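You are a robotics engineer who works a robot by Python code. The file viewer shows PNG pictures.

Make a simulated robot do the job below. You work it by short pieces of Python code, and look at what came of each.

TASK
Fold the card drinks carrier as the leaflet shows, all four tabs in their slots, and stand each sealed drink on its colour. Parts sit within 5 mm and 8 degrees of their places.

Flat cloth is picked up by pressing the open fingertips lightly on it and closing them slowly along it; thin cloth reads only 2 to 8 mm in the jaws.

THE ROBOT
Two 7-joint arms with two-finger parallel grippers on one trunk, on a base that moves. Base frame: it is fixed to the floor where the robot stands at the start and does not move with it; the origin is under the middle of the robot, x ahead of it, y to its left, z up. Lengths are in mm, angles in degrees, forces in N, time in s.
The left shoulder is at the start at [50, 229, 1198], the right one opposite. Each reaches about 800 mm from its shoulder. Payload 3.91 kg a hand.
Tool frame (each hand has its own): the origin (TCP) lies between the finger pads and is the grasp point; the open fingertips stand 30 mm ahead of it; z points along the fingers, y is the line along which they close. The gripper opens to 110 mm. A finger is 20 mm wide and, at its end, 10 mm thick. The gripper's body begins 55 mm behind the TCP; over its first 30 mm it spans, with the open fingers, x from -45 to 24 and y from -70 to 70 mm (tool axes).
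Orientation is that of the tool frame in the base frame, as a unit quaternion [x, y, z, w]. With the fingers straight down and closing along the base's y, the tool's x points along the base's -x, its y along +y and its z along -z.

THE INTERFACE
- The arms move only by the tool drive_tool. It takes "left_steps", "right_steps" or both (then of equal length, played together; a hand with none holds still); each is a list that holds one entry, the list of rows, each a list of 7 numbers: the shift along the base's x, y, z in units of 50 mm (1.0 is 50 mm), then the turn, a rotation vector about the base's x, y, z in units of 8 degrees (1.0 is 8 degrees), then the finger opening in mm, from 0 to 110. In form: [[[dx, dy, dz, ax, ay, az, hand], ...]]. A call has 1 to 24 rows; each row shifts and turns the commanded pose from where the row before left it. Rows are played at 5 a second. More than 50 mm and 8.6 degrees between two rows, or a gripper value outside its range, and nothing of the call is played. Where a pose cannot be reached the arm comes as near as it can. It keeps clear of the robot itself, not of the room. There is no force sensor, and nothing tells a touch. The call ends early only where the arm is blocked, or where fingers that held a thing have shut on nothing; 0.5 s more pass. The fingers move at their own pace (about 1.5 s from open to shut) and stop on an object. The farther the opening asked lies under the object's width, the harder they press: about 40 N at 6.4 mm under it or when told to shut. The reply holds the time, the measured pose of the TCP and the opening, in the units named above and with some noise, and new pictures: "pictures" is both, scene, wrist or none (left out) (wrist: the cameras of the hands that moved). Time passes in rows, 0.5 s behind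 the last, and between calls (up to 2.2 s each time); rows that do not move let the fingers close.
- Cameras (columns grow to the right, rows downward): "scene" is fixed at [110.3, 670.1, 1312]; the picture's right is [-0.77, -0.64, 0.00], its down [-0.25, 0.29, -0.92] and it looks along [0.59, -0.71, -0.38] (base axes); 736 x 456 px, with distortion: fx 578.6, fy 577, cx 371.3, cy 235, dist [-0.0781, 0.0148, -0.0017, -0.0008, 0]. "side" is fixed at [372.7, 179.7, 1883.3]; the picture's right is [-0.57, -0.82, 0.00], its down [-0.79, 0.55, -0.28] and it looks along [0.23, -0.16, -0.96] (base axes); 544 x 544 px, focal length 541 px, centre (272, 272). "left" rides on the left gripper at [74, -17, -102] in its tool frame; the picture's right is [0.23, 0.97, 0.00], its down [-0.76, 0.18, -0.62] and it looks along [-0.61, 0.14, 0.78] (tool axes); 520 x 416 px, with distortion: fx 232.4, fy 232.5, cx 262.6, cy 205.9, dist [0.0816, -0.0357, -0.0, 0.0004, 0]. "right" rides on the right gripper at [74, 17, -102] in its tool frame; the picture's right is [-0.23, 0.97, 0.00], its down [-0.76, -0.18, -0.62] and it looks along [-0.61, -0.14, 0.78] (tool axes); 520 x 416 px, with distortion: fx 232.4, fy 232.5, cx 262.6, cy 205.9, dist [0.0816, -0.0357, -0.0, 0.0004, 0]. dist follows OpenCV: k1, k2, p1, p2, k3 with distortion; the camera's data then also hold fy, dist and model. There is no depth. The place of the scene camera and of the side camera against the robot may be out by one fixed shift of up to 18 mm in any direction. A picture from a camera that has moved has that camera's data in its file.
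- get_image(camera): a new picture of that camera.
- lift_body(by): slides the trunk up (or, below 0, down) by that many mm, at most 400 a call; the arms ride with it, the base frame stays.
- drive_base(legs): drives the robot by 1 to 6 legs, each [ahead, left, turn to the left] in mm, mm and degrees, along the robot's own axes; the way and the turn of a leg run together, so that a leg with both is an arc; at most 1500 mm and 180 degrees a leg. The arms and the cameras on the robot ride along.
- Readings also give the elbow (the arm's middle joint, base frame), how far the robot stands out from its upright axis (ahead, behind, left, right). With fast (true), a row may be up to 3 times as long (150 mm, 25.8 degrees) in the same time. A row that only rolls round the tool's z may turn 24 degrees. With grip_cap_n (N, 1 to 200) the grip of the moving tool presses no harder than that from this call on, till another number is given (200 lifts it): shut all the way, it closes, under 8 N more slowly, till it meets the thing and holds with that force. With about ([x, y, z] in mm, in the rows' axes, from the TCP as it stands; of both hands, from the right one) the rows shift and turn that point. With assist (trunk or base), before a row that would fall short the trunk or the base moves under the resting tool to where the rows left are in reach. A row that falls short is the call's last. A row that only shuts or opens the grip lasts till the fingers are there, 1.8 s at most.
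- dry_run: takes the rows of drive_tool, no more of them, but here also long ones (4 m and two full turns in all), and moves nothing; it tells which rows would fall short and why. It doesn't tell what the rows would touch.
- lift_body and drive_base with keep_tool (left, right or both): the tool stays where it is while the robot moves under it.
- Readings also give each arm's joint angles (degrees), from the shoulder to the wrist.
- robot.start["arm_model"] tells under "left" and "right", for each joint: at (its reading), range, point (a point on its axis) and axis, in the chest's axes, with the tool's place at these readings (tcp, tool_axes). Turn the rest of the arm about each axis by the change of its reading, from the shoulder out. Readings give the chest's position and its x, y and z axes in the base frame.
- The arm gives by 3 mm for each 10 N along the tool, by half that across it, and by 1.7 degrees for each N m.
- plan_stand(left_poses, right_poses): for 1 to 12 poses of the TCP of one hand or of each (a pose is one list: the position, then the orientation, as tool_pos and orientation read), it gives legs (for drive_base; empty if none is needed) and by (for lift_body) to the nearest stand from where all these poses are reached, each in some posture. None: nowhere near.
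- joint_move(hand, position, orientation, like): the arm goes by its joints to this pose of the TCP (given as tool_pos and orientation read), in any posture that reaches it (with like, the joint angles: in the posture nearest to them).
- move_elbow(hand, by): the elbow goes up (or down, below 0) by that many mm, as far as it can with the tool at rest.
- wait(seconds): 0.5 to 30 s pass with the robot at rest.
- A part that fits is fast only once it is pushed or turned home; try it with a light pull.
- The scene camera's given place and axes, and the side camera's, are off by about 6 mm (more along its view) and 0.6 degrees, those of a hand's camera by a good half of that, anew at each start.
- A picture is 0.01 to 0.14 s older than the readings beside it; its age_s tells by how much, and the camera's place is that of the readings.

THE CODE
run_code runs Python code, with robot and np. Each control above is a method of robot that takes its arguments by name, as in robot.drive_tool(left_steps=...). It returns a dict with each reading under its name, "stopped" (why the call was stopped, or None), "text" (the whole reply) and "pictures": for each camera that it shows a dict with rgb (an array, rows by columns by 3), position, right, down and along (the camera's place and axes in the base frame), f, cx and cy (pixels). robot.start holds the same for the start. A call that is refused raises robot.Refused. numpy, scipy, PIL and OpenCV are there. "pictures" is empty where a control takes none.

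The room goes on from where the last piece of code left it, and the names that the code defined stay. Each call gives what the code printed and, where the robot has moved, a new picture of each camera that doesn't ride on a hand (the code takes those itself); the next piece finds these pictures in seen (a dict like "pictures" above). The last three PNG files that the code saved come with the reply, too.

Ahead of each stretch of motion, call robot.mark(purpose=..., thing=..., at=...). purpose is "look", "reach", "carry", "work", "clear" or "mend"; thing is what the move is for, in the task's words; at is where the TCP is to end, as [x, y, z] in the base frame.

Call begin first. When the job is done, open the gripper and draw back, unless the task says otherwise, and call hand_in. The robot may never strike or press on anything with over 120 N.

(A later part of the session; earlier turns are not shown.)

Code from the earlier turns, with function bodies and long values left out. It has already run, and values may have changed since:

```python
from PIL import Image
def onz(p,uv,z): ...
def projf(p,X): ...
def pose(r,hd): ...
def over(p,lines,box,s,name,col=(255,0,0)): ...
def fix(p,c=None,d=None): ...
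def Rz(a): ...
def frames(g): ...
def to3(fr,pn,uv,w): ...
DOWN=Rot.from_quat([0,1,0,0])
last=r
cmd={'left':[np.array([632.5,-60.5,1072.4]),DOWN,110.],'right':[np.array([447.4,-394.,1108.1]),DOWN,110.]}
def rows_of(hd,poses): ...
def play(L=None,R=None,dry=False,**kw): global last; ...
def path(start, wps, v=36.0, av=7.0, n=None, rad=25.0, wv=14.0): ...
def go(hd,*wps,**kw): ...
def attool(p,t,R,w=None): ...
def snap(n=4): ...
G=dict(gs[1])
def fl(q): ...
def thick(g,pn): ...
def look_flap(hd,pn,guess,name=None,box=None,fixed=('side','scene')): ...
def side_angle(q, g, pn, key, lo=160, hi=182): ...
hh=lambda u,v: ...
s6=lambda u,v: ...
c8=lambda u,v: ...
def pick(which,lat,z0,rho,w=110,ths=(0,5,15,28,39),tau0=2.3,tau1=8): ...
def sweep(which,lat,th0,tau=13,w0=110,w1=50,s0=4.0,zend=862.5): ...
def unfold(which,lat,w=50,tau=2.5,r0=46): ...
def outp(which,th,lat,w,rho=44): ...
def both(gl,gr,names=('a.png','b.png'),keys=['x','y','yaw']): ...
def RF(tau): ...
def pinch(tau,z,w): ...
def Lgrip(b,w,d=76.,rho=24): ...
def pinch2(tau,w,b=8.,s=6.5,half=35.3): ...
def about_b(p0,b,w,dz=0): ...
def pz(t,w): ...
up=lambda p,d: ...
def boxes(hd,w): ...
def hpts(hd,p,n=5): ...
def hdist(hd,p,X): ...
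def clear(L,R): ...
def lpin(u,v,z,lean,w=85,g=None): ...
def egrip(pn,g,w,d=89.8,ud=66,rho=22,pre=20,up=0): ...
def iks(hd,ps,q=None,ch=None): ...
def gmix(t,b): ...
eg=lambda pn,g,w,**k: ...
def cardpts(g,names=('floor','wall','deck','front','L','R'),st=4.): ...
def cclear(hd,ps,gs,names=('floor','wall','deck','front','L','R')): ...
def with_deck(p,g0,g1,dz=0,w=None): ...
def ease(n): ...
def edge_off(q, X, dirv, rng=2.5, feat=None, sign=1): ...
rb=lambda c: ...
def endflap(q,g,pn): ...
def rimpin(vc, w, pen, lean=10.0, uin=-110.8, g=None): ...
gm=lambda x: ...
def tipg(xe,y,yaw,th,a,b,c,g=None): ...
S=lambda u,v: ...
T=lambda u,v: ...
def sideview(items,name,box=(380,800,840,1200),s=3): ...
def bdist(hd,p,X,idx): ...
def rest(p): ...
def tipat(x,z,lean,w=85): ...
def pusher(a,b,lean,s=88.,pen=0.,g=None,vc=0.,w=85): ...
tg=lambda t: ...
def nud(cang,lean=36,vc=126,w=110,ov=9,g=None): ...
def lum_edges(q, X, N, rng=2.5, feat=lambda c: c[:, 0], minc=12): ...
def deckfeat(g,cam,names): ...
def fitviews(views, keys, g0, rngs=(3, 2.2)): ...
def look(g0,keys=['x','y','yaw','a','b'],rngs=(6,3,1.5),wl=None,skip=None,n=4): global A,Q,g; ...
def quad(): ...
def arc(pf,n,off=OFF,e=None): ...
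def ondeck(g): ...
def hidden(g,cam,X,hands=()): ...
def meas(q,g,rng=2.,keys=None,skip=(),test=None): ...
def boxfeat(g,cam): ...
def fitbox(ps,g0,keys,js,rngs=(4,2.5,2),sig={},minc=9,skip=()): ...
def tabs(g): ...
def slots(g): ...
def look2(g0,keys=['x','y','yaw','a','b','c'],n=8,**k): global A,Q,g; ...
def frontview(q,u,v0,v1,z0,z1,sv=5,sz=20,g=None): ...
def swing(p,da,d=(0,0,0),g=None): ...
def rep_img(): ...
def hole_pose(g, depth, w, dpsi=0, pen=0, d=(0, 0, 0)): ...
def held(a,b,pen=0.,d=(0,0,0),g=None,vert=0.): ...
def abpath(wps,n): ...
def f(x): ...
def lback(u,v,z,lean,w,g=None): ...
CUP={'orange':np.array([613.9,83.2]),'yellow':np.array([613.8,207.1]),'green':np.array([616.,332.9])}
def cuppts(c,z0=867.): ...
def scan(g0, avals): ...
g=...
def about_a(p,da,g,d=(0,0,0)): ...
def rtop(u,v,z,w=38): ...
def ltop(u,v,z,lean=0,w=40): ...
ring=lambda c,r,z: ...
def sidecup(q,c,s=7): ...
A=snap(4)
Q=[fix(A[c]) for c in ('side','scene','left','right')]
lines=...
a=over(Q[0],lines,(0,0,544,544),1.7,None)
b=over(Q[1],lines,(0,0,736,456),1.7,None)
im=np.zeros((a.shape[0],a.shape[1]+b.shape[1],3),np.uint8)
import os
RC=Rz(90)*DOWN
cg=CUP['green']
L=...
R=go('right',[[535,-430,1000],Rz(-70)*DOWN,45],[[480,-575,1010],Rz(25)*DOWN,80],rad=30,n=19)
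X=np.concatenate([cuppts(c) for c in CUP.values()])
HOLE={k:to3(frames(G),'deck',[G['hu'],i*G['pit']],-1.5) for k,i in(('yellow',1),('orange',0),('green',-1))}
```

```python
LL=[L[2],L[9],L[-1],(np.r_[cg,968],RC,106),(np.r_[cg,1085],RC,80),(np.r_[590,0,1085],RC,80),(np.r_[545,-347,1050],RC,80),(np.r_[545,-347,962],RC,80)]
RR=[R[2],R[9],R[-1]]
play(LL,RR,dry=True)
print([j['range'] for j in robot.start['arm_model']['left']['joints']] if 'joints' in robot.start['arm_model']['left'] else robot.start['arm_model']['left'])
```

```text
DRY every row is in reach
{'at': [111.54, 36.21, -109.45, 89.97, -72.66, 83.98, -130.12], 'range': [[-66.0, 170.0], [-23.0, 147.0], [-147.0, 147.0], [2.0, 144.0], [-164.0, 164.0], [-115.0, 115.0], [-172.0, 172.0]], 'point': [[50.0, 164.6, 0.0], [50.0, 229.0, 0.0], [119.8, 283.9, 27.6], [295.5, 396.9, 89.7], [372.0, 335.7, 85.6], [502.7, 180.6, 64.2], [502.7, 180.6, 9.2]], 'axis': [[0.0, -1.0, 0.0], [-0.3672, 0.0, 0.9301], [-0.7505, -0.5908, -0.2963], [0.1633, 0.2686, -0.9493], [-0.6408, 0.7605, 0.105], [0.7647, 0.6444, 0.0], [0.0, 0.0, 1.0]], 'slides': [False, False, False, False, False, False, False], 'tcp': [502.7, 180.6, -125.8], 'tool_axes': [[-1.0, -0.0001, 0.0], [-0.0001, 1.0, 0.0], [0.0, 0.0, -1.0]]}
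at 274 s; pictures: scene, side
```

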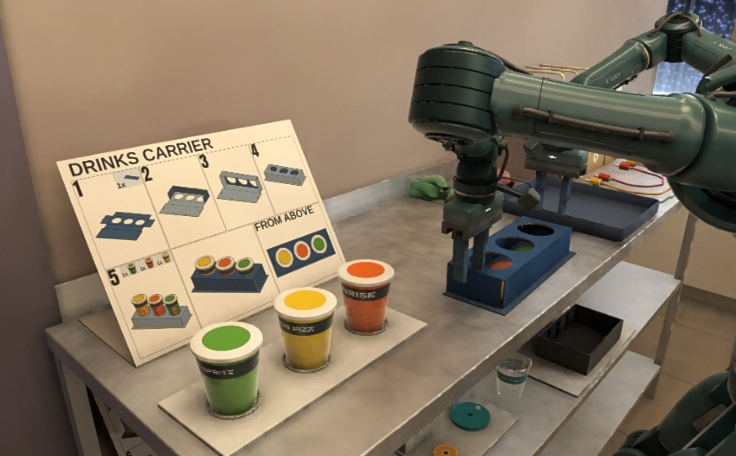

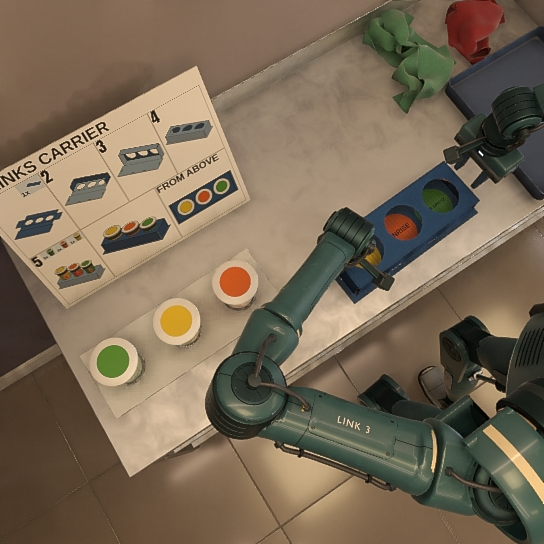

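```python
robot.mark(purpose="reach",thing="green sealed drink",at=[float(cg[0]),float(cg[1]),968.])
play(L,R)
look2(G,['x','y','yaw','a','b','c'],n=8,skip=('slot','front_tab','R_tab','L_tab'))
print({k:round(g[k],2) for k in('x','y','yaw','a','b','c')})
lines=[]
for k,c in CUP.items(): lines+=[ring(c,41.3,958.4),ring(c,28.5,867)]
Image.fromarray(np.vstack([np.hstack([over(Q[2],lines,(0,0,520,416),1.5,None),gm(over(Q[3],[],(0,0,520,416),1.5,None))]),np.hstack([gm(over(Q[1],[],(400,200,595,320),4,None)),gm(over(Q[0],[],(280,150,540,310),3,None))])])).save('p1.png')
```

```text
left cmd [ 616.   332.9 1012. ] err [ 0.  -1.5  0.3] fk err [-0.2  -0.66  4.52] rot [-0.08  0.08 -0.16] w 106.5 q [ 107.9   64.3 -119.1   56.6  -76.3   83.7 -100.4]
right cmd [ 480. -575. 1010.] err [-3.5  0.4  0.9] fk err [-1.45  0.15  4.34] rot [-0.17 -0.27 -0.18] w 79.3 q [ 120.1   79.  -121.4  125.4  -86.8   85.1 -160.1]
t 279.1 chest [130.0, -239.6, 1195.1] [-414.0, 89.0]
left cam rep - cmd [ 1.4 -1.7  0.8]
right cam rep - cmd [-2.45 -0.13  1.3 ]
{'x': (593.49, 0.07), 'y': (-250.63, 0.1), 'yaw': (1.89, 0.03), 'a': (88.21, 0.11), 'b': (92.17, 0.16), 'c': (88.45, 0.13)} [-0.    0.   -0.   -0.    0.   -0.    2.25 -0.08  0.16 -0.01 -0.01  0.  ]
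si:fl_near 30 -0.10 | si:fl_L 12 -0.09 | si:wall_L 7 -0.41 | si:front_tipL 8 -0.01 | si:fl_R 1 -0.23 | si:front_R 5 -0.26 | si:front_tipR 1 0.05 | si:front_tipM 3 0.12 | si:hole-1 4 1.40 | si:disc-1 12 0.09 | si:hole0 16 -0.20 | si:disc0 10 -0.06 | si:hole1 17 -0.05 | si:disc1 10 0.00 | si:back 30 0.02 | sc:fl_near 30 0.04 | sc:fl_L 12 -0.00 | sc:wall_L 8 -0.56 | sc:front_tipL 12 -0.06 | sc:fl_R 1 -0.38 | sc:wall_R 1 -0.49 | sc:front_R 7 -0.00 | sc:front_tipR 10 0.07 | sc:front_tipM 10 -0.09 | sc:hole-1 1 -1.45 | sc:disc-1 8 0.32 | sc:hole0 2 1.14 | sc:disc0 8 0.09 | sc:hole1 10 0.03 | sc:back 28 0.01 | ri:fl_near 13 -0.03 | ri:fl_R 3 0.02 | ri:front_tipR 10 0.05 | ri:front_tipM 3 0.15 | ri:hole-1 5 -0.02
front tab: behind slot by 0.15, above floor -3.33; end tab: behind by 1.93, above floor -2.90, v -149.62
{'x': 593.49, 'y': -250.63, 'yaw': 1.89, 'a': 88.21, 'b': 92.17, 'c': 88.45}
at 279 s; pictures: scene, side, p1.png
```

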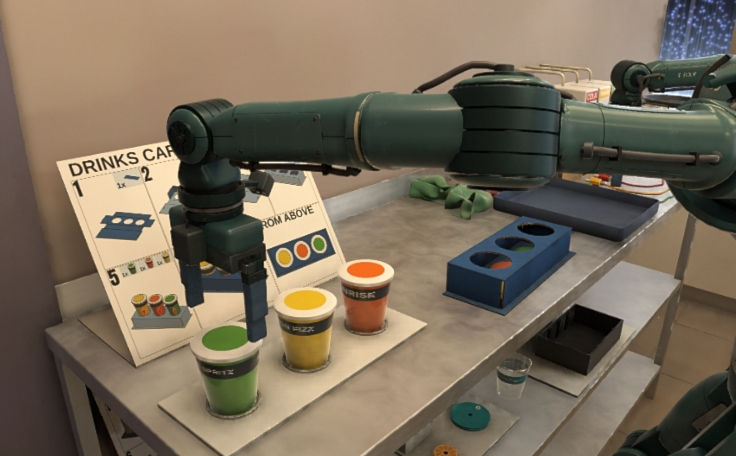

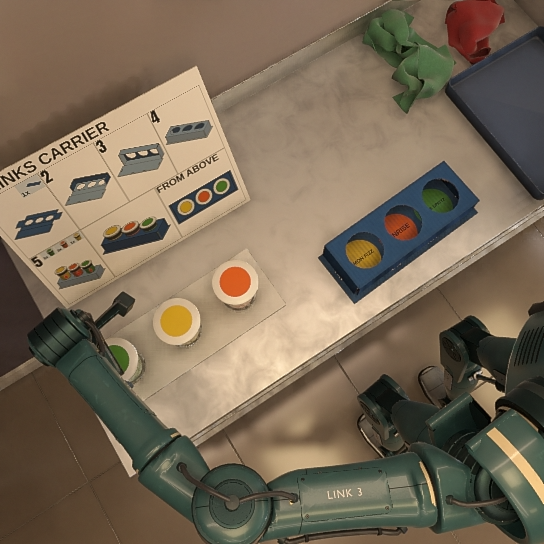

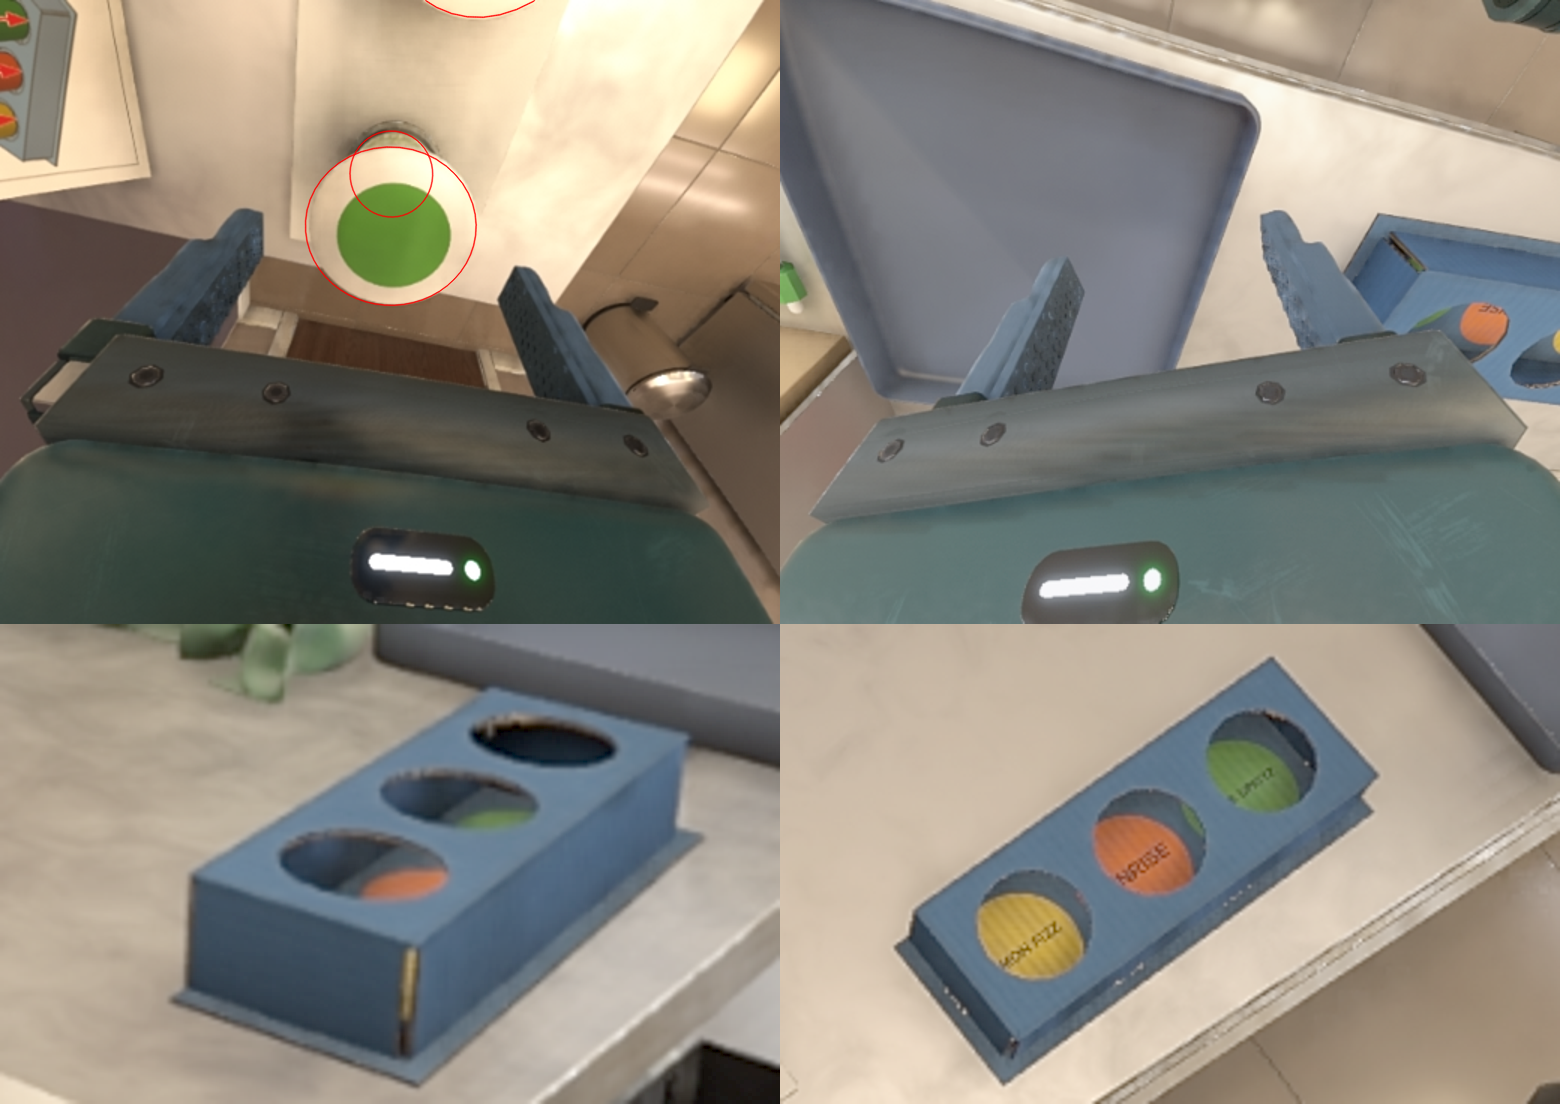

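```python
G=dict(g)
from scipy.optimize import least_squares
from scipy import ndimage as ndi
def lid_edge(q,c,z=958.6,r0=27.5):
    # subpixel edge of the coloured disc on a lid
    im=q['rgbf']; sat=(im.max(2)-im.min(2))/np.maximum(im.max(2),1)
    ang=np.linspace(0,2*np.pi,72,endpoint=False); rs=np.linspace(r0-8,r0+8,65); out=[]
    for a in ang:
        X=np.c_[c[0]+rs*np.cos(a),c[1]+rs*np.sin(a),np.full(len(rs),z)]; uv=projf(q,X)
        s=ndi.map_coordinates(im[...,2],[uv[:,1]-.5,uv[:,0]-.5],order=1)
        lo,hi=s[:8].mean(),s[-8:].mean()
        if hi-lo<50 or s[:8].std()>6 or s[-8:].std()>8: continue
        m=(lo+hi)/2; i=np.argmax(s>m); t=(m-s[i-1])/(s[i]-s[i-1]); out.append(uv[i-1]+t*(uv[i]-uv[i-1]))
    return np.array(out)
def lid_fit(q,c,z=958.6,r=None):
    uv=lid_edge(q,c,z)
    def res(p):
        zz,rr=(z,p[2]) if r is None else (p[2],r)
        X=np.array([onz(q,u,zz) for u in uv]); return np.linalg.norm(X[:,:2]-p[:2],axis=1)-rr
    s=least_squares(res,[c[0],c[1],27.5 if r is None else z],loss='soft_l1',f_scale=.3)
    return s.x.round(2),len(uv),s.fun.std().round(2)
print('wrist',lid_fit(Q[2],cg),'tool',pose(last,'left')[0])
for k,c in CUP.items(): print(k,'side',lid_fit(Q[0],c),'scene',lid_fit(Q[1],c))
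a=gm(over(Q[3],[],(350,120,520,280),5,None)); b=over(Q[2],[ring(cg,41.3,958.4)],(180,60,350,220),5,None)
Image.fromarray(np.hstack([a,b])).save('p1.png')
```

```text
wrist (array([614.4 , 333.53,  27.82]), 72, np.float64(0.05)) tool [ 616.   331.4 1012.3]
orange side (array([614.6 ,  84.23,  27.58]), 72, np.float64(0.16)) scene (array([615.14,  83.39,  27.35]), 72, np.float64(0.24))
yellow side (array([613.37, 207.92,  27.58]), 72, np.float64(0.13)) scene (array([614.13, 206.81,  27.47]), 72, np.float64(0.14))
green side (array([614.5 , 334.69,  28.17]), 35, np.float64(0.56)) scene (array([615.26, 333.15,  27.67]), 56, np.float64(0.17))
at 279 s; pictures: p1.png
```

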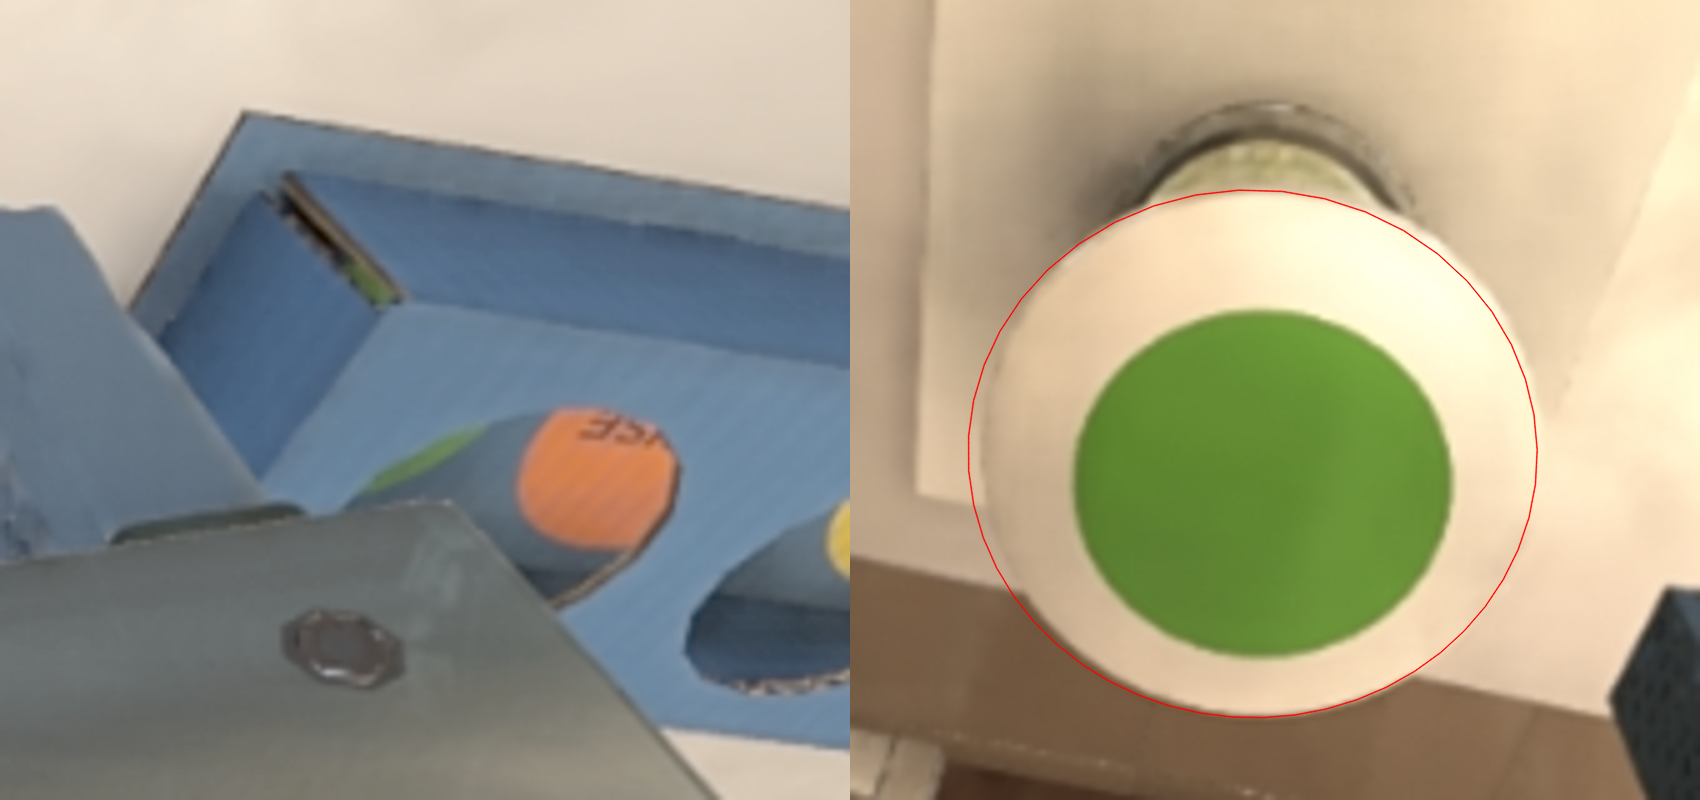

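```python
CUP['orange']=np.array([614.7,83.6]); CUP['yellow']=np.array([613.6,207.3])
pg=np.array([614.5,334.4,968.])
L=go('left',[[pg[0],pg[1],995],RC,104],[pg,RC,100],n=4)
L+=[(pg,RC,0)]
play(L,None,grip_cap_n=15)
A=snap(6)
for hd in cmd: A[hd]=attool(A[hd],*pose(last,hd),cmd[hd][2])
Q=[fix(A[c]) for c in ('side','scene','left','right')]
t=pose(last,'left')[0]
print('wrist',lid_fit(Q[2],t,r=27.6),'tool',t)
Image.fromarray(np.hstack([over(Q[2],[],(0,0,520,416),1.8,None),over(Q[1],[],(130,232,338,440),3.6,None)])).save('p1.png')
```

```text
left cmd [614.5 334.4 968. ] err [0.6 0.8 2.3] fk err [-0.7  -0.32  6.05] rot [ 0.    0.32 -0.32] w 82.4 q [ 104.5   63.7 -123.3   56.3  -73.1   77.2 -101.3]
right cmd [ 480. -575. 1010.] err [-3.5  0.3  0.9] fk err [-1.65  0.02  5.85] rot [-0.06 -0.25 -0.29] w 79.3 q [ 120.3   79.  -121.3  125.4  -86.6   85.4 -160.2]
t 282.1 chest [129.8, -240.0, 1192.6] [-414.0, 89.0]
left cam rep - cmd [ 0.9 -1.3  1.4]
right cam rep - cmd [-2.35 -0.13  1.3 ]
wrist (array([615.36, 334.99, 961.46]), 72, np.float64(0.06)) tool [615.1 335.2 970.3]
at 282 s; pictures: scene, side, p1.png
```

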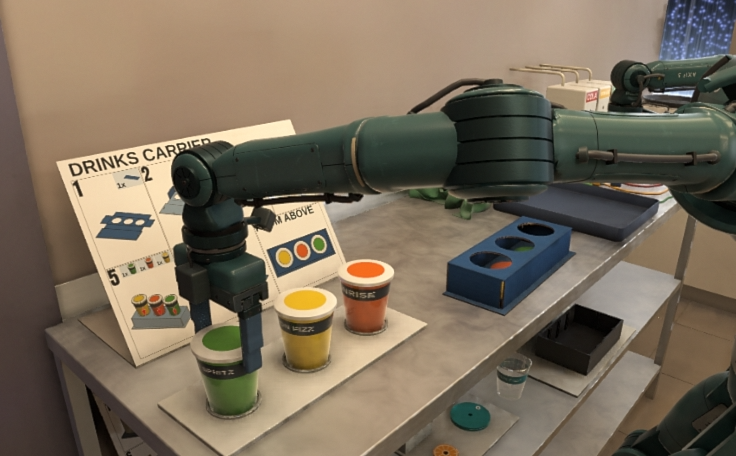

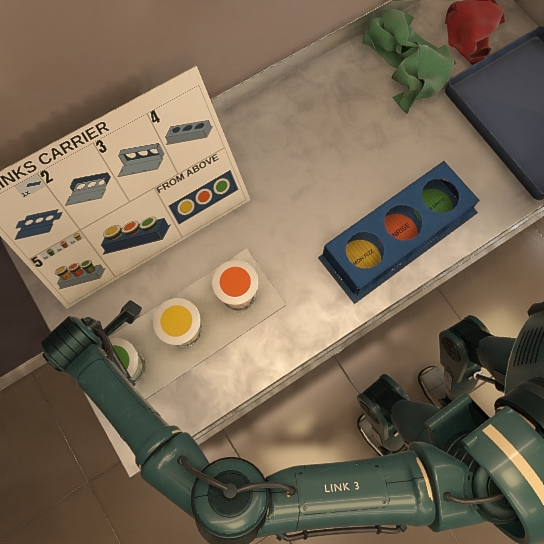

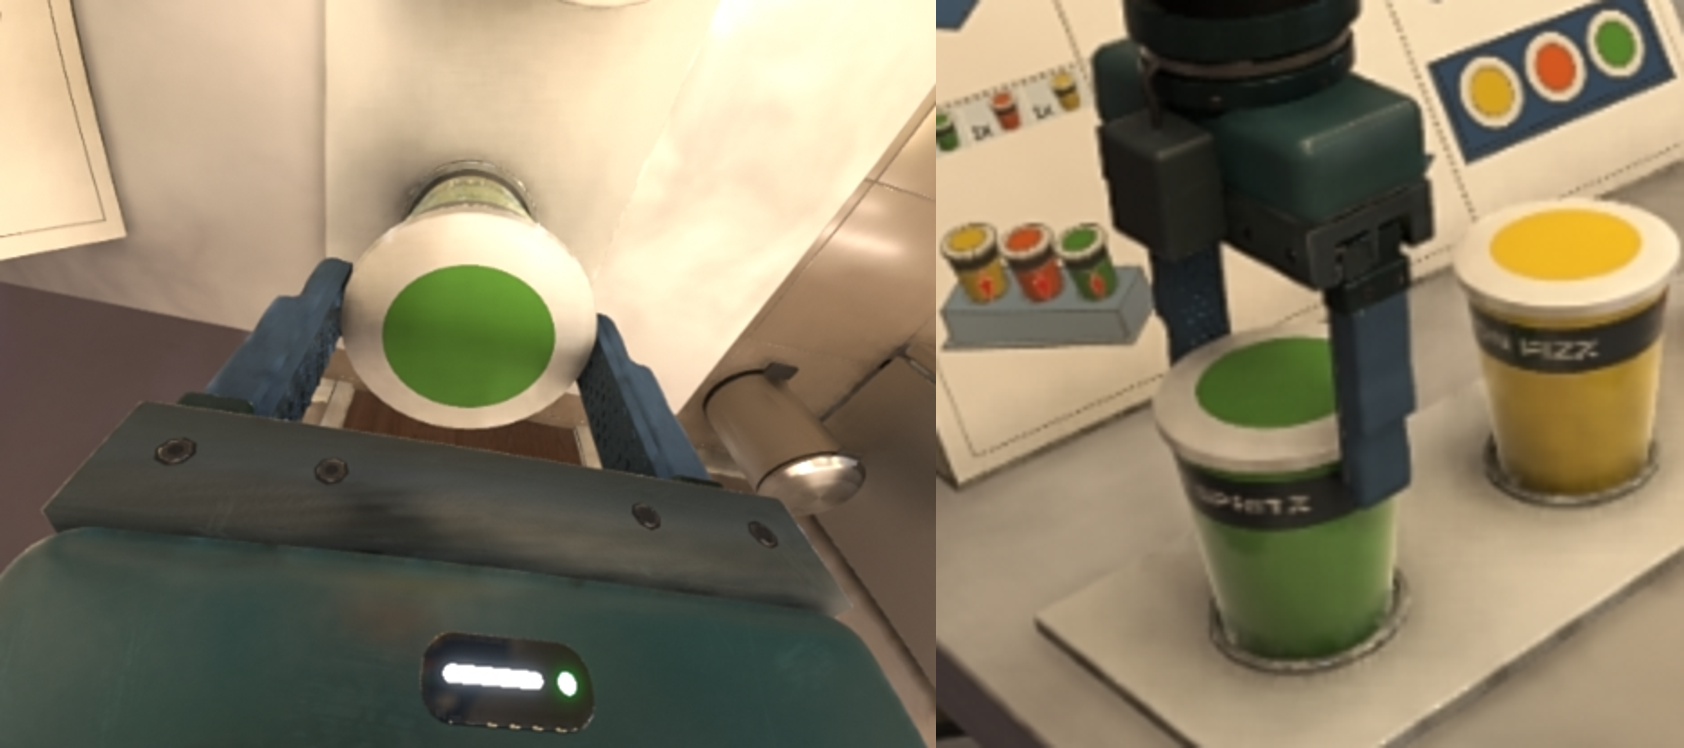

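```python
def holes(g): return {k:to3(frames(g),'deck',[g['hu'],i*g['pit']],-1.5)[0] for k,i in(('yellow',1),('orange',0),('green',-1))}
HOLE=holes(G); h=HOLE['green']; print(HOLE)
L=go('left',[[pg[0],pg[1],1092],RC,0],[[575,20,1090],RC,0],[[h[0],h[1],1066],RC,0],[[h[0],h[1],1032],RC,0],rad=50,n=24)
def held(p,dz=103.3): return cuppts(p[0][:2],p[0][2]-dz)
from scipy.spatial import cKDTree
T_=cKDTree(np.concatenate([cuppts(CUP[k]) for k in('yellow','orange')]+[cardpts(G)]))
print([int(T_.query(held(p))[0].min()) for p in L]); print(np.linalg.norm(np.array(rows_of('left',L))[:,:3],axis=1).round(2))
r=play(L,None,dry=True)
assert 'every row' in r['text']
robot.mark(purpose="carry",thing="green sealed drink",at=[float(h[0]),float(h[1]),964.])
play(L,None)
def lookcup():
    global t
    look2(G,['x','y','yaw','a','b','c'],n=8,skip=('slot','front_tab','R_tab','L_tab'))
    t=pose(last,'left')[0]
    print('lid',lid_fit(Q[2],t,z=t[2]-9,r=27.6),'tool',t,'holes',holes(g))
    quad()
lookcup()
```

```text
{'yellow': array([ 539.16, -157.29,  914.63]), 'orange': array([ 542.3 , -252.32,  914.63]), 'green': array([ 545.44, -347.36,  914.63])}
[43, 49, 54, 47, 34, 30, 30, 29, 29, 29, 29, 28, 36, 65, 66, 64, 61, 59, 56, 54, 52, 47, 28, 16]
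[0.3  0.61 0.75 0.58 0.57 0.74 0.76 0.76 0.76 0.76 0.76 0.76 0.76 0.76 0.76 0.76 0.76 0.76 0.76 0.76 0.76 0.71 0.41 0.24]
DRY every row is in reach
left cmd [ 545.44 -347.36 1032.  ] err [0.76 0.16 1.1 ] fk err [ 0.75 -0.22  5.97] rot [ 0.16 -0.16 -0.32] w 82.4 q [ 110.3   -6.4 -108.6   78.7  -65.5   74.8  -11.7]
right cmd [ 480. -575. 1010.] err [-3.4  0.3  0.8] fk err [-1.59  0.15  4.85] rot [-0.06 -0.25 -0.29] w 79.3 q [ 120.2   79.  -121.4  125.4  -86.7   85.2 -160.2]
t 287.6 chest [130.2, -240.5, 1193.9] [-414.0, 89.0]
left cam rep - cmd [0.96 0.26 1.3 ]
right cam rep - cmd [-2.35 -0.23  1.2 ]
{'x': (593.49, 0.08), 'y': (-250.78, 0.12), 'yaw': (1.88, 0.04), 'a': (88.28, 0.14), 'b': (91.97, 0.2), 'c': (88.59, 0.17)} [ 1.   -2.9   0.25  0.57 -0.03  0.24  2.75  0.13 -0.33 -0.07  0.05  0.13]
si:fl_near 18 -0.07 | si:fl_L 12 -0.02 | si:wall_L 7 -0.35 | si:front_tipL 3 -1.04 | si:fl_R 1 -0.29 | si:front_R 5 -0.38 | si:front_tipR 3 0.07 | si:front_tipM 1 0.29 | si:hole-1 9 -0.06 | si:disc-1 4 -0.12 | si:hole0 13 0.59 | si:disc0 5 0.01 | si:hole1 10 -0.08 | si:disc1 4 0.40 | si:back 11 0.06 | sc:fl_near 30 0.01 | sc:fl_L 12 0.02 | sc:wall_L 8 -0.50 | sc:front_tipL 11 -0.08 | sc:fl_R 1 -0.39 | sc:wall_R 1 -0.54 | sc:front_R 7 -0.09 | sc:front_tipR 4 0.16 | sc:front_tipM 9 -0.04 | sc:disc-1 3 0.96 | sc:disc0 8 0.03 | sc:hole1 9 0.02 | sc:back 29 0.00 | le:fl_near 1 -0.09 | le:fl_R 12 0.08 | le:wall_R 5 -0.13 | le:hole-1 3 -0.20 | le:disc-1 2 -0.81 | le:back 11 0.02 | ri:fl_near 13 -0.03 | ri:fl_R 3 0.04 | ri:front_tipR 9 0.03 | ri:front_tipM 3 0.05 | ri:hole-1 5 -0.05
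front tab: behind slot by 0.09, above floor -3.11; end tab: behind by 1.75, above floor -2.78, v -149.62
lid (array([ 547.67, -350.39, 1024.92]), 69, np.float64(0.14)) tool [ 546.2 -347.2 1033.1] holes {'yellow': array([ 539.11, -157.43,  914.74]), 'orange': array([ 542.22, -252.46,  914.74]), 'green': array([ 545.34, -347.5 ,  914.74])}
at 288 s; pictures: scene, side, p2.png
```

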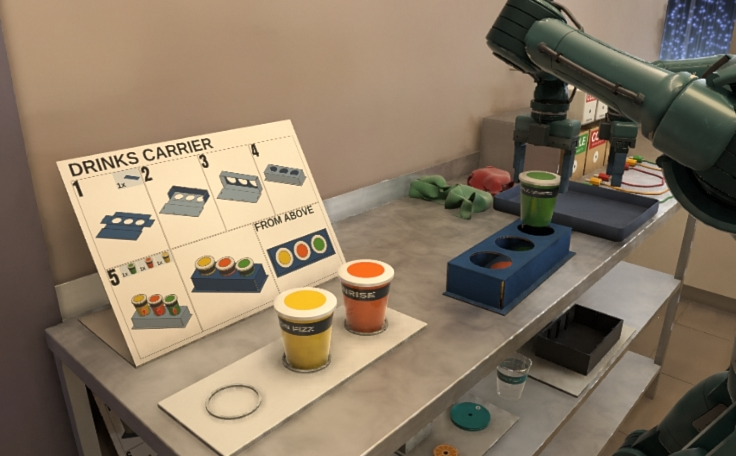

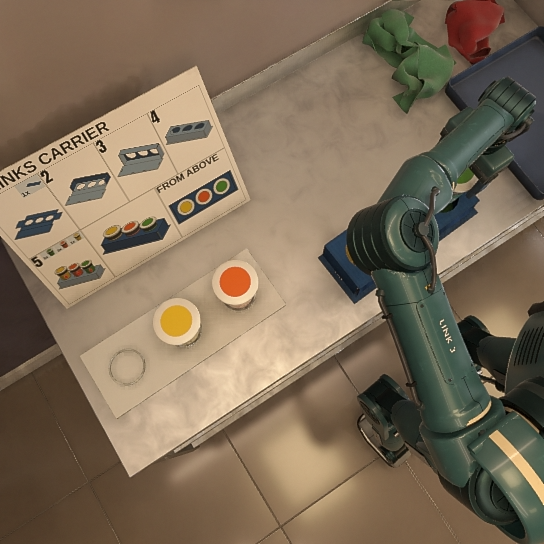

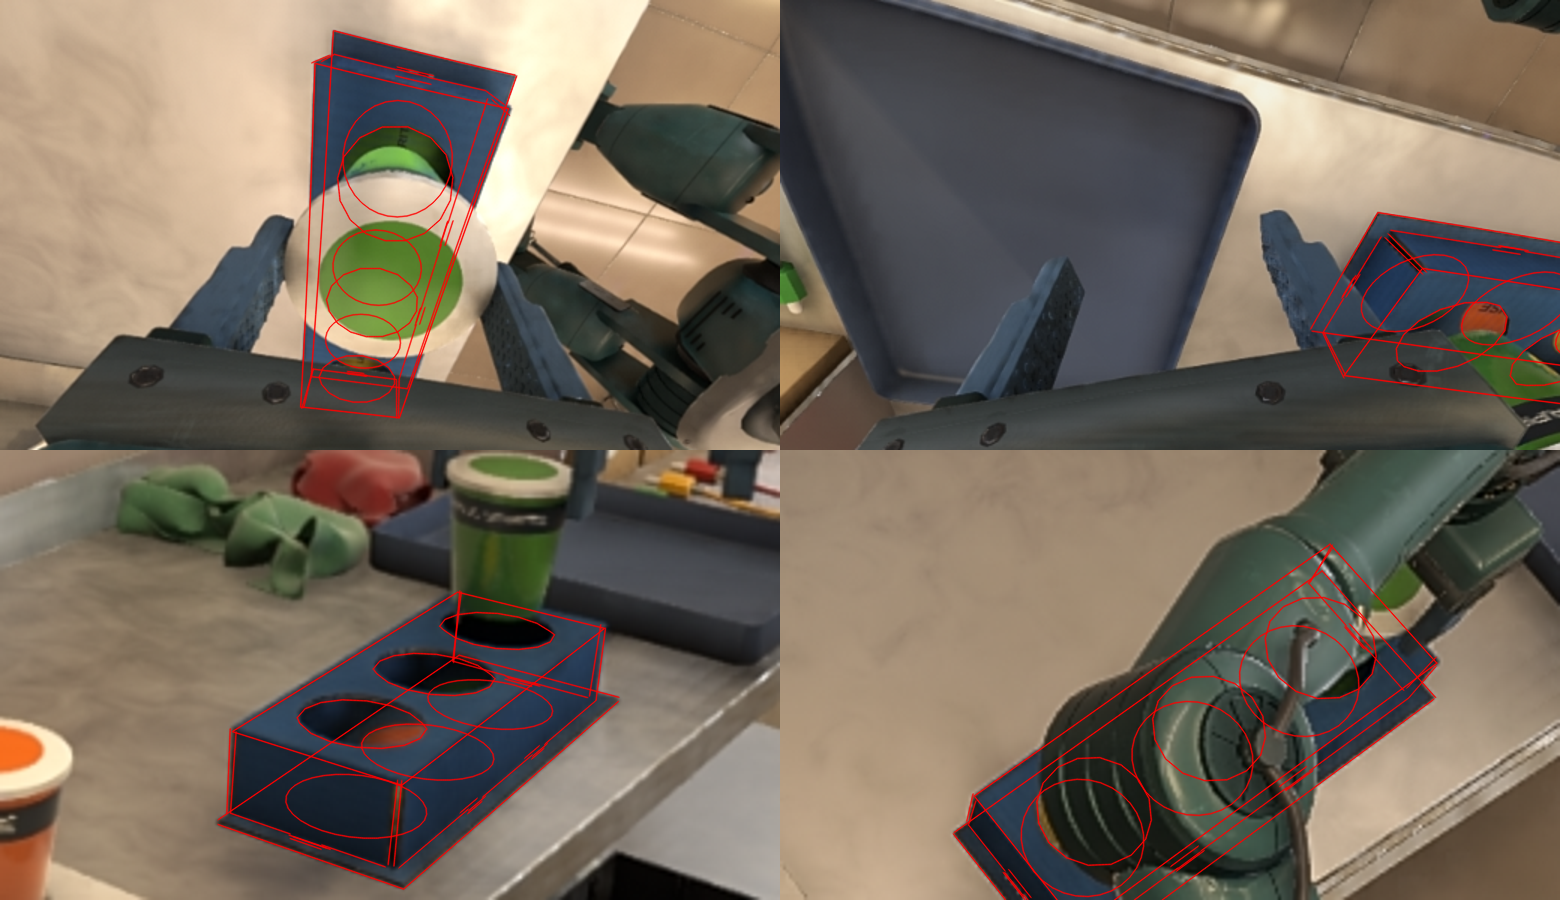

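```python
def cuplines(c,zl): return [ring(c,41.3,zl),ring(c,27.6,zl),ring(c,28.5,zl-92)]
def cupview(c,zl,sb):
    ln=cuplines(c,zl)
    uv=projf(Q[1],[c[0],c[1],zl-55])[0].astype(int); sb=(uv[0]-45,uv[1]-45,uv[0]+45,uv[1]+45)
    Image.fromarray(np.hstack([gm(over(Q[2],ln,(180,60,350,250),4.2,None))[:790],gm(over(Q[1],ln,sb,8.8,None))[:790]])).save('p1.png')
Q2r=fix(A['left']); print('raw',lid_fit(Q2r,t,z=t[2]-9,r=27.6))
cupview([547.0,-349.0],1022.5,None)
```

```text
raw (array([ 546.62, -347.37, 1024.25]), 68, np.float64(0.1))
at 288 s; pictures: p1.png
```

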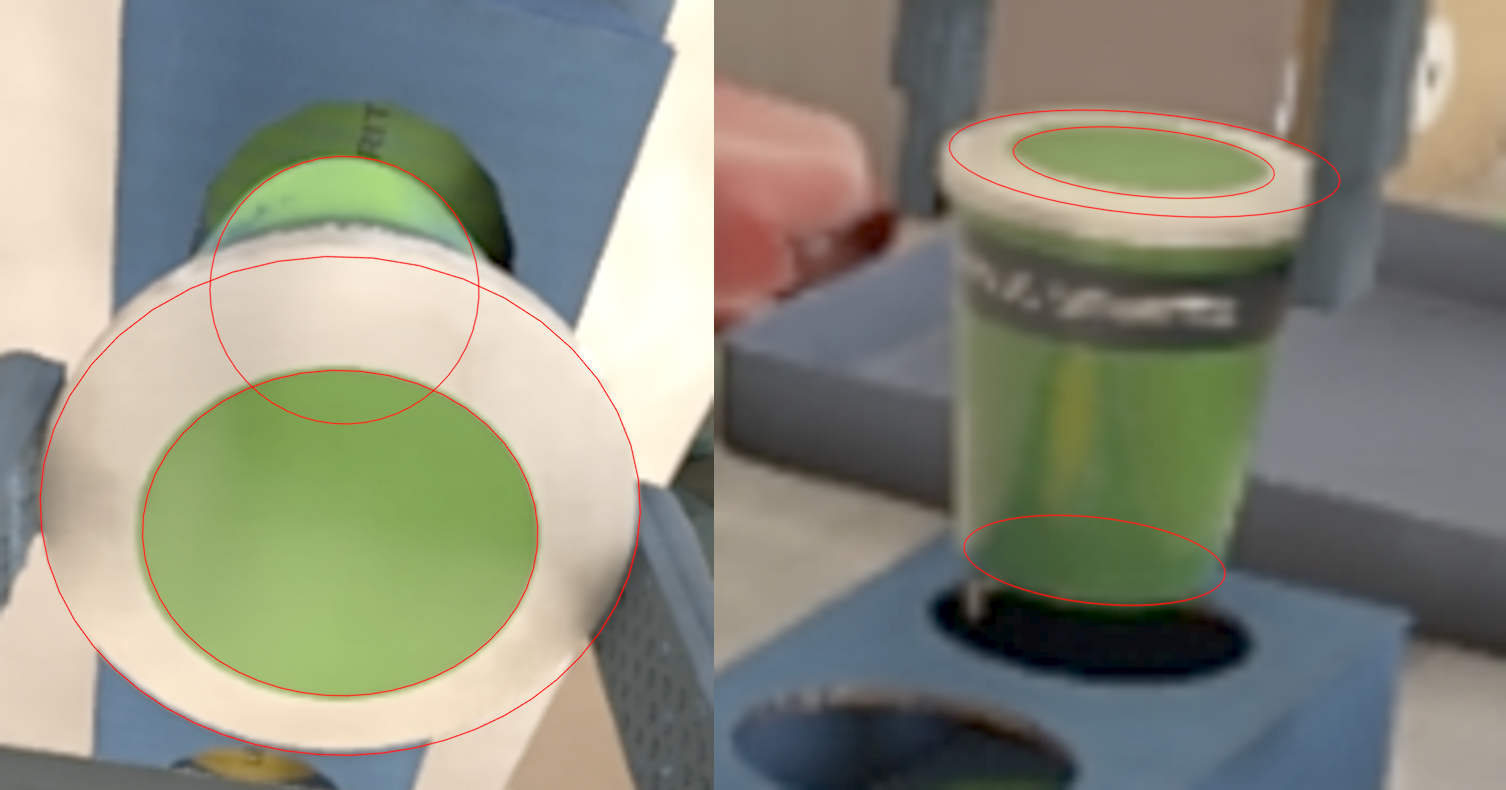

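```python
pp=np.array([543.1,-345.9,962.6])
L=go('left',[[pp[0],pp[1],1016],RC,0],[pp,RC,0],n=7)
play(L,None)
lookcup()
print('raw',lid_fit(fix(A['left']),t,z=t[2]-9,r=27.6))
c_=lid_fit(Q[2],t,z=t[2]-9,r=27.6)[0]
cupview(c_[:2]+[0,1],953.,None)
```

```text
left cmd [ 543.1 -345.9  962.6] err [-0.7 -1.5  1.7] fk err [-0.56 -1.56  5.34] rot [ 0.16 -0.16 -0.32] w 82.4 q [ 103.7   -8.  -113.7   79.2  -70.7   68.4   -9.6]
right cmd [ 480. -575. 1010.] err [-3.4  0.3  0.8] fk err [-1.59  0.15  4.85] rot [-0.06 -0.25 -0.29] w 79.3 q [ 120.2   79.  -121.4  125.4  -86.7   85.2 -160.2]
t 289.3 chest [130.2, -240.5, 1193.9] [-414.0, 89.0]
left cam rep - cmd [ 1.3 -2.4  0.9]
right cam rep - cmd [-2.25 -0.23  1.2 ]
{'x': (593.48, 0.08), 'y': (-250.85, 0.13), 'yaw': (1.89, 0.04), 'a': (88.23, 0.14), 'b': (92.15, 0.2), 'c': (88.64, 0.17)} [ 1.48 -1.98 -0.55  0.38 -0.03  0.16  2.56 -0.37  0.1  -0.05 -0.01  0.14]
si:fl_near 20 -0.09 | si:fl_L 12 -0.01 | si:wall_L 7 -0.31 | si:front_tipL 2 -0.46 | si:fl_R 1 -0.32 | si:front_R 5 -0.41 | si:front_tipR 1 0.02 | si:front_tipM 2 0.19 | si:hole-1 8 -0.35 | si:disc-1 3 0.78 | si:hole0 12 0.12 | si:disc0 1 -0.97 | si:hole1 5 -0.97 | si:disc1 1 -0.60 | si:back 12 0.10 | sc:fl_near 30 -0.00 | sc:fl_L 12 0.04 | sc:wall_L 8 -0.49 | sc:front_tipL 8 -0.16 | sc:fl_R 1 -0.41 | sc:front_R 7 -0.01 | sc:front_tipR 5 0.01 | sc:front_tipM 10 0.01 | sc:hole-1 5 0.46 | sc:disc-1 3 1.05 | sc:disc0 8 0.06 | sc:hole1 9 0.03 | sc:back 30 -0.03 | le:fl_near 1 -0.11 | le:fl_R 12 0.05 | le:wall_R 6 -0.11 | le:hole-1 7 -0.03 | le:back 11 -0.01 | ri:fl_near 13 -0.04 | ri:fl_R 3 -0.01 | ri:front_tipR 7 0.13 | ri:front_tipM 3 -0.06 | ri:hole-1 3 0.01 | ri:hole0 1 -2.60
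front tab: behind slot by 0.31, above floor -3.34; end tab: behind by 1.92, above floor -2.90, v -149.62
lid (array([ 544.33, -349.67,  955.24]), 66, np.float64(0.1)) tool [ 542.4 -347.4  964.3] holes {'yellow': array([ 539.14, -157.5 ,  914.63]), 'orange': array([ 542.27, -252.54,  914.63]), 'green': array([ 545.41, -347.57,  914.63])}
raw (array([ 542.83, -347.6 ,  955.48]), 71, np.float64(0.1))
at 289 s; pictures: scene, side, p2.png, p1.png
```

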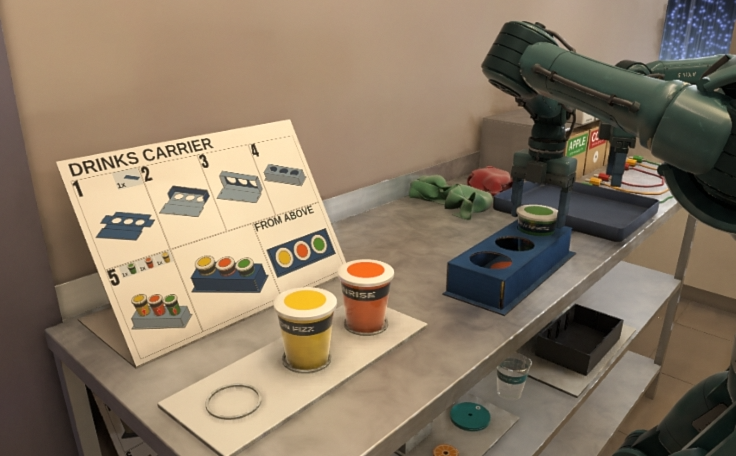

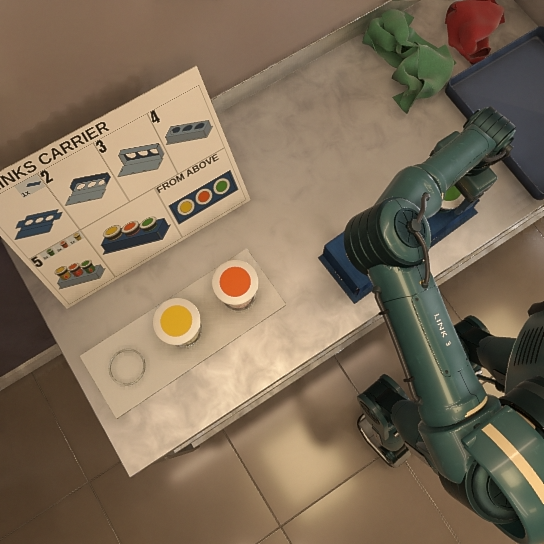

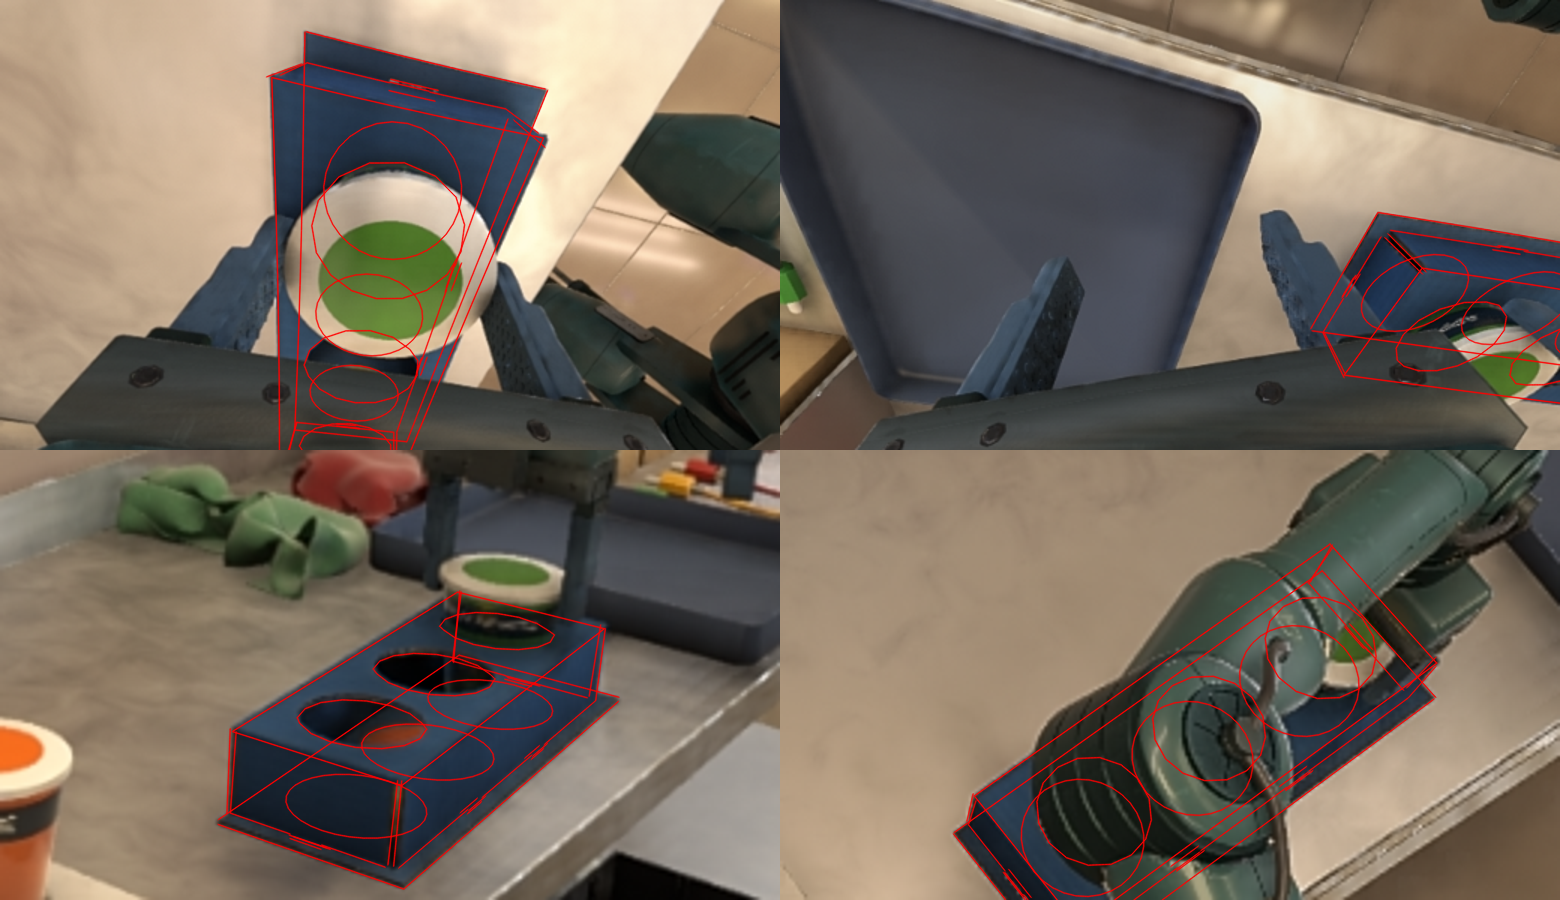

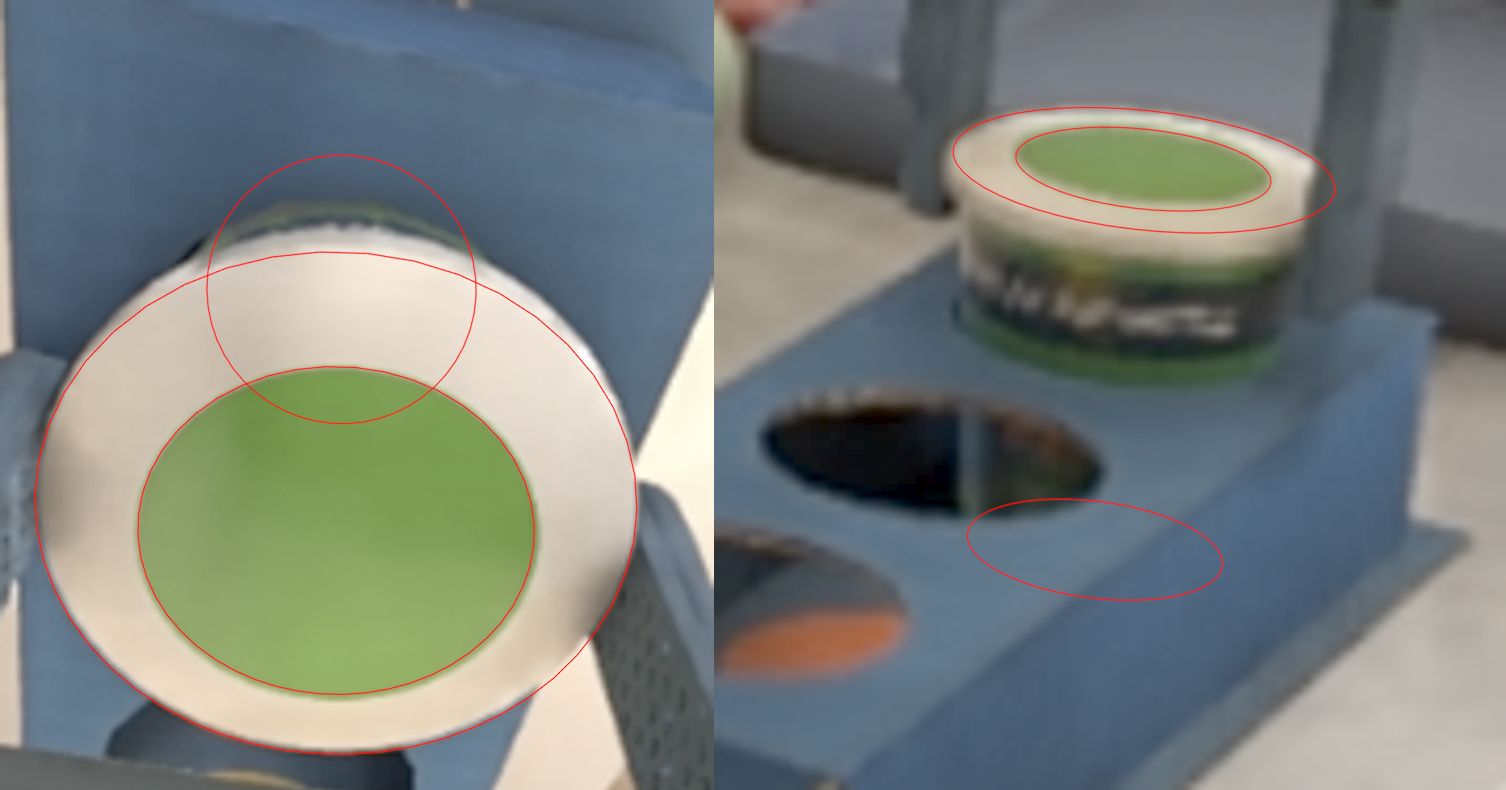

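```python
co=np.array([614.4,84.4,968.])
L0=[(pp,RC,102)]
L=path([pp,RC,102],[[pp+[0,0,62],RC,104],[[co[0],co[1],1026],RC,104],[co,RC,102]],rad=30,n=17)
X=np.concatenate([cuppts(CUP[k]) for k in('yellow','orange')]+[cuppts([544.3,-349],861.)])
print([int(hdist('left',p,X).min()) for p in L]); print(np.linalg.norm(np.array(rows_of('left',L))[:,:3],axis=1).round(2))
r=play(L,None,dry=True); assert 'every row' in r['text']
robot.mark(purpose="clear",thing="green sealed drink",at=[float(v) for v in pp])
play(L0,None)
assert last['left_grip_width']>97
robot.mark(purpose="reach",thing="orange sealed drink",at=[float(v) for v in co])
play(L,None)
def looklid():
    global A,Q,t
    A=snap(6)
    for hd in cmd: A[hd]=attool(A[hd],*pose(last,hd),cmd[hd][2])
    Q=[fix(A[c]) for c in ('side','scene','left','right')]
    t=pose(last,'left')[0]; f=lid_fit(Q[2],t,r=27.6)
    print('wrist',f,'tool',t,'diff',f[0]-t); return f[0]-t
d=looklid()
print('green',lid_fit(Q[0],HOLE['green'],953.),lid_fit(Q[1],HOLE['green'],953.))
over(Q[2],[],(0,0,520,416),1.6,'p1.png');
```

```text
[8, 23, 40, 46, 64, 91, 123, 156, 147, 114, 82, 55, 39, 34, 16, 8, 8]
[0.29 0.56 0.52 0.71 0.73 0.73 0.73 0.73 0.73 0.73 0.73 0.73 0.73 0.7  0.52 0.48 0.23]
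DRY every row is in reach
left cmd [ 543.1 -345.9  962.6] err [-0.6 -1.6  1.8] fk err [-0.56 -1.56  5.34] rot [-0.   -0.16 -0.32] w 102.6 q [ 103.7   -8.  -113.7   79.2  -70.7   68.4   -9.6]
right cmd [ 480. -575. 1010.] err [-3.5  0.3  0.8] fk err [-1.91  0.15  4.33] rot [-0.06 -0.25 -0.29] w 79.3 q [ 120.1   79.  -121.4  125.4  -86.7   85.2 -160.2]
t 290.1 chest [130.0, -240.5, 1193.9] [-414.0, 89.0]
left cmd [614.4  84.4 968. ] err [ 0.7 -0.8 -0. ] fk err [ 0.56 -0.37  5.19] rot [ 0.16 -0.   -0.32] w 102.6 q [ 110.4   53.8 -125.1   93.7  -78.9   71.2  -55.7]
right cmd [ 480. -575. 1010.] err [-3.6  0.1  0.9] fk err [-1.83 -0.08  4.85] rot [-0.06 -0.25 -0.29] w 79.3 q [ 120.2   79.  -121.4  125.4  -86.7   85.3 -160.2]
t 293.9 chest [130.1, -240.5, 1193.5] [-414.0, 89.0]
left cam rep - cmd [ 0.6 -2.3  1.2]
right cam rep - cmd [-2.55 -0.33  1.2 ]
wrist (array([614.45,  84.35, 959.58]), 72, np.float64(0.06)) tool [615.1  83.6 968. ] diff [-0.65  0.75 -8.42]
green (array([ 544.88, -348.34,   27.65]), 72, np.float64(0.21)) (array([ 545.45, -349.11,   27.23]), 64, np.float64(0.63))
at 294 s; pictures: scene, side, p1.png
```

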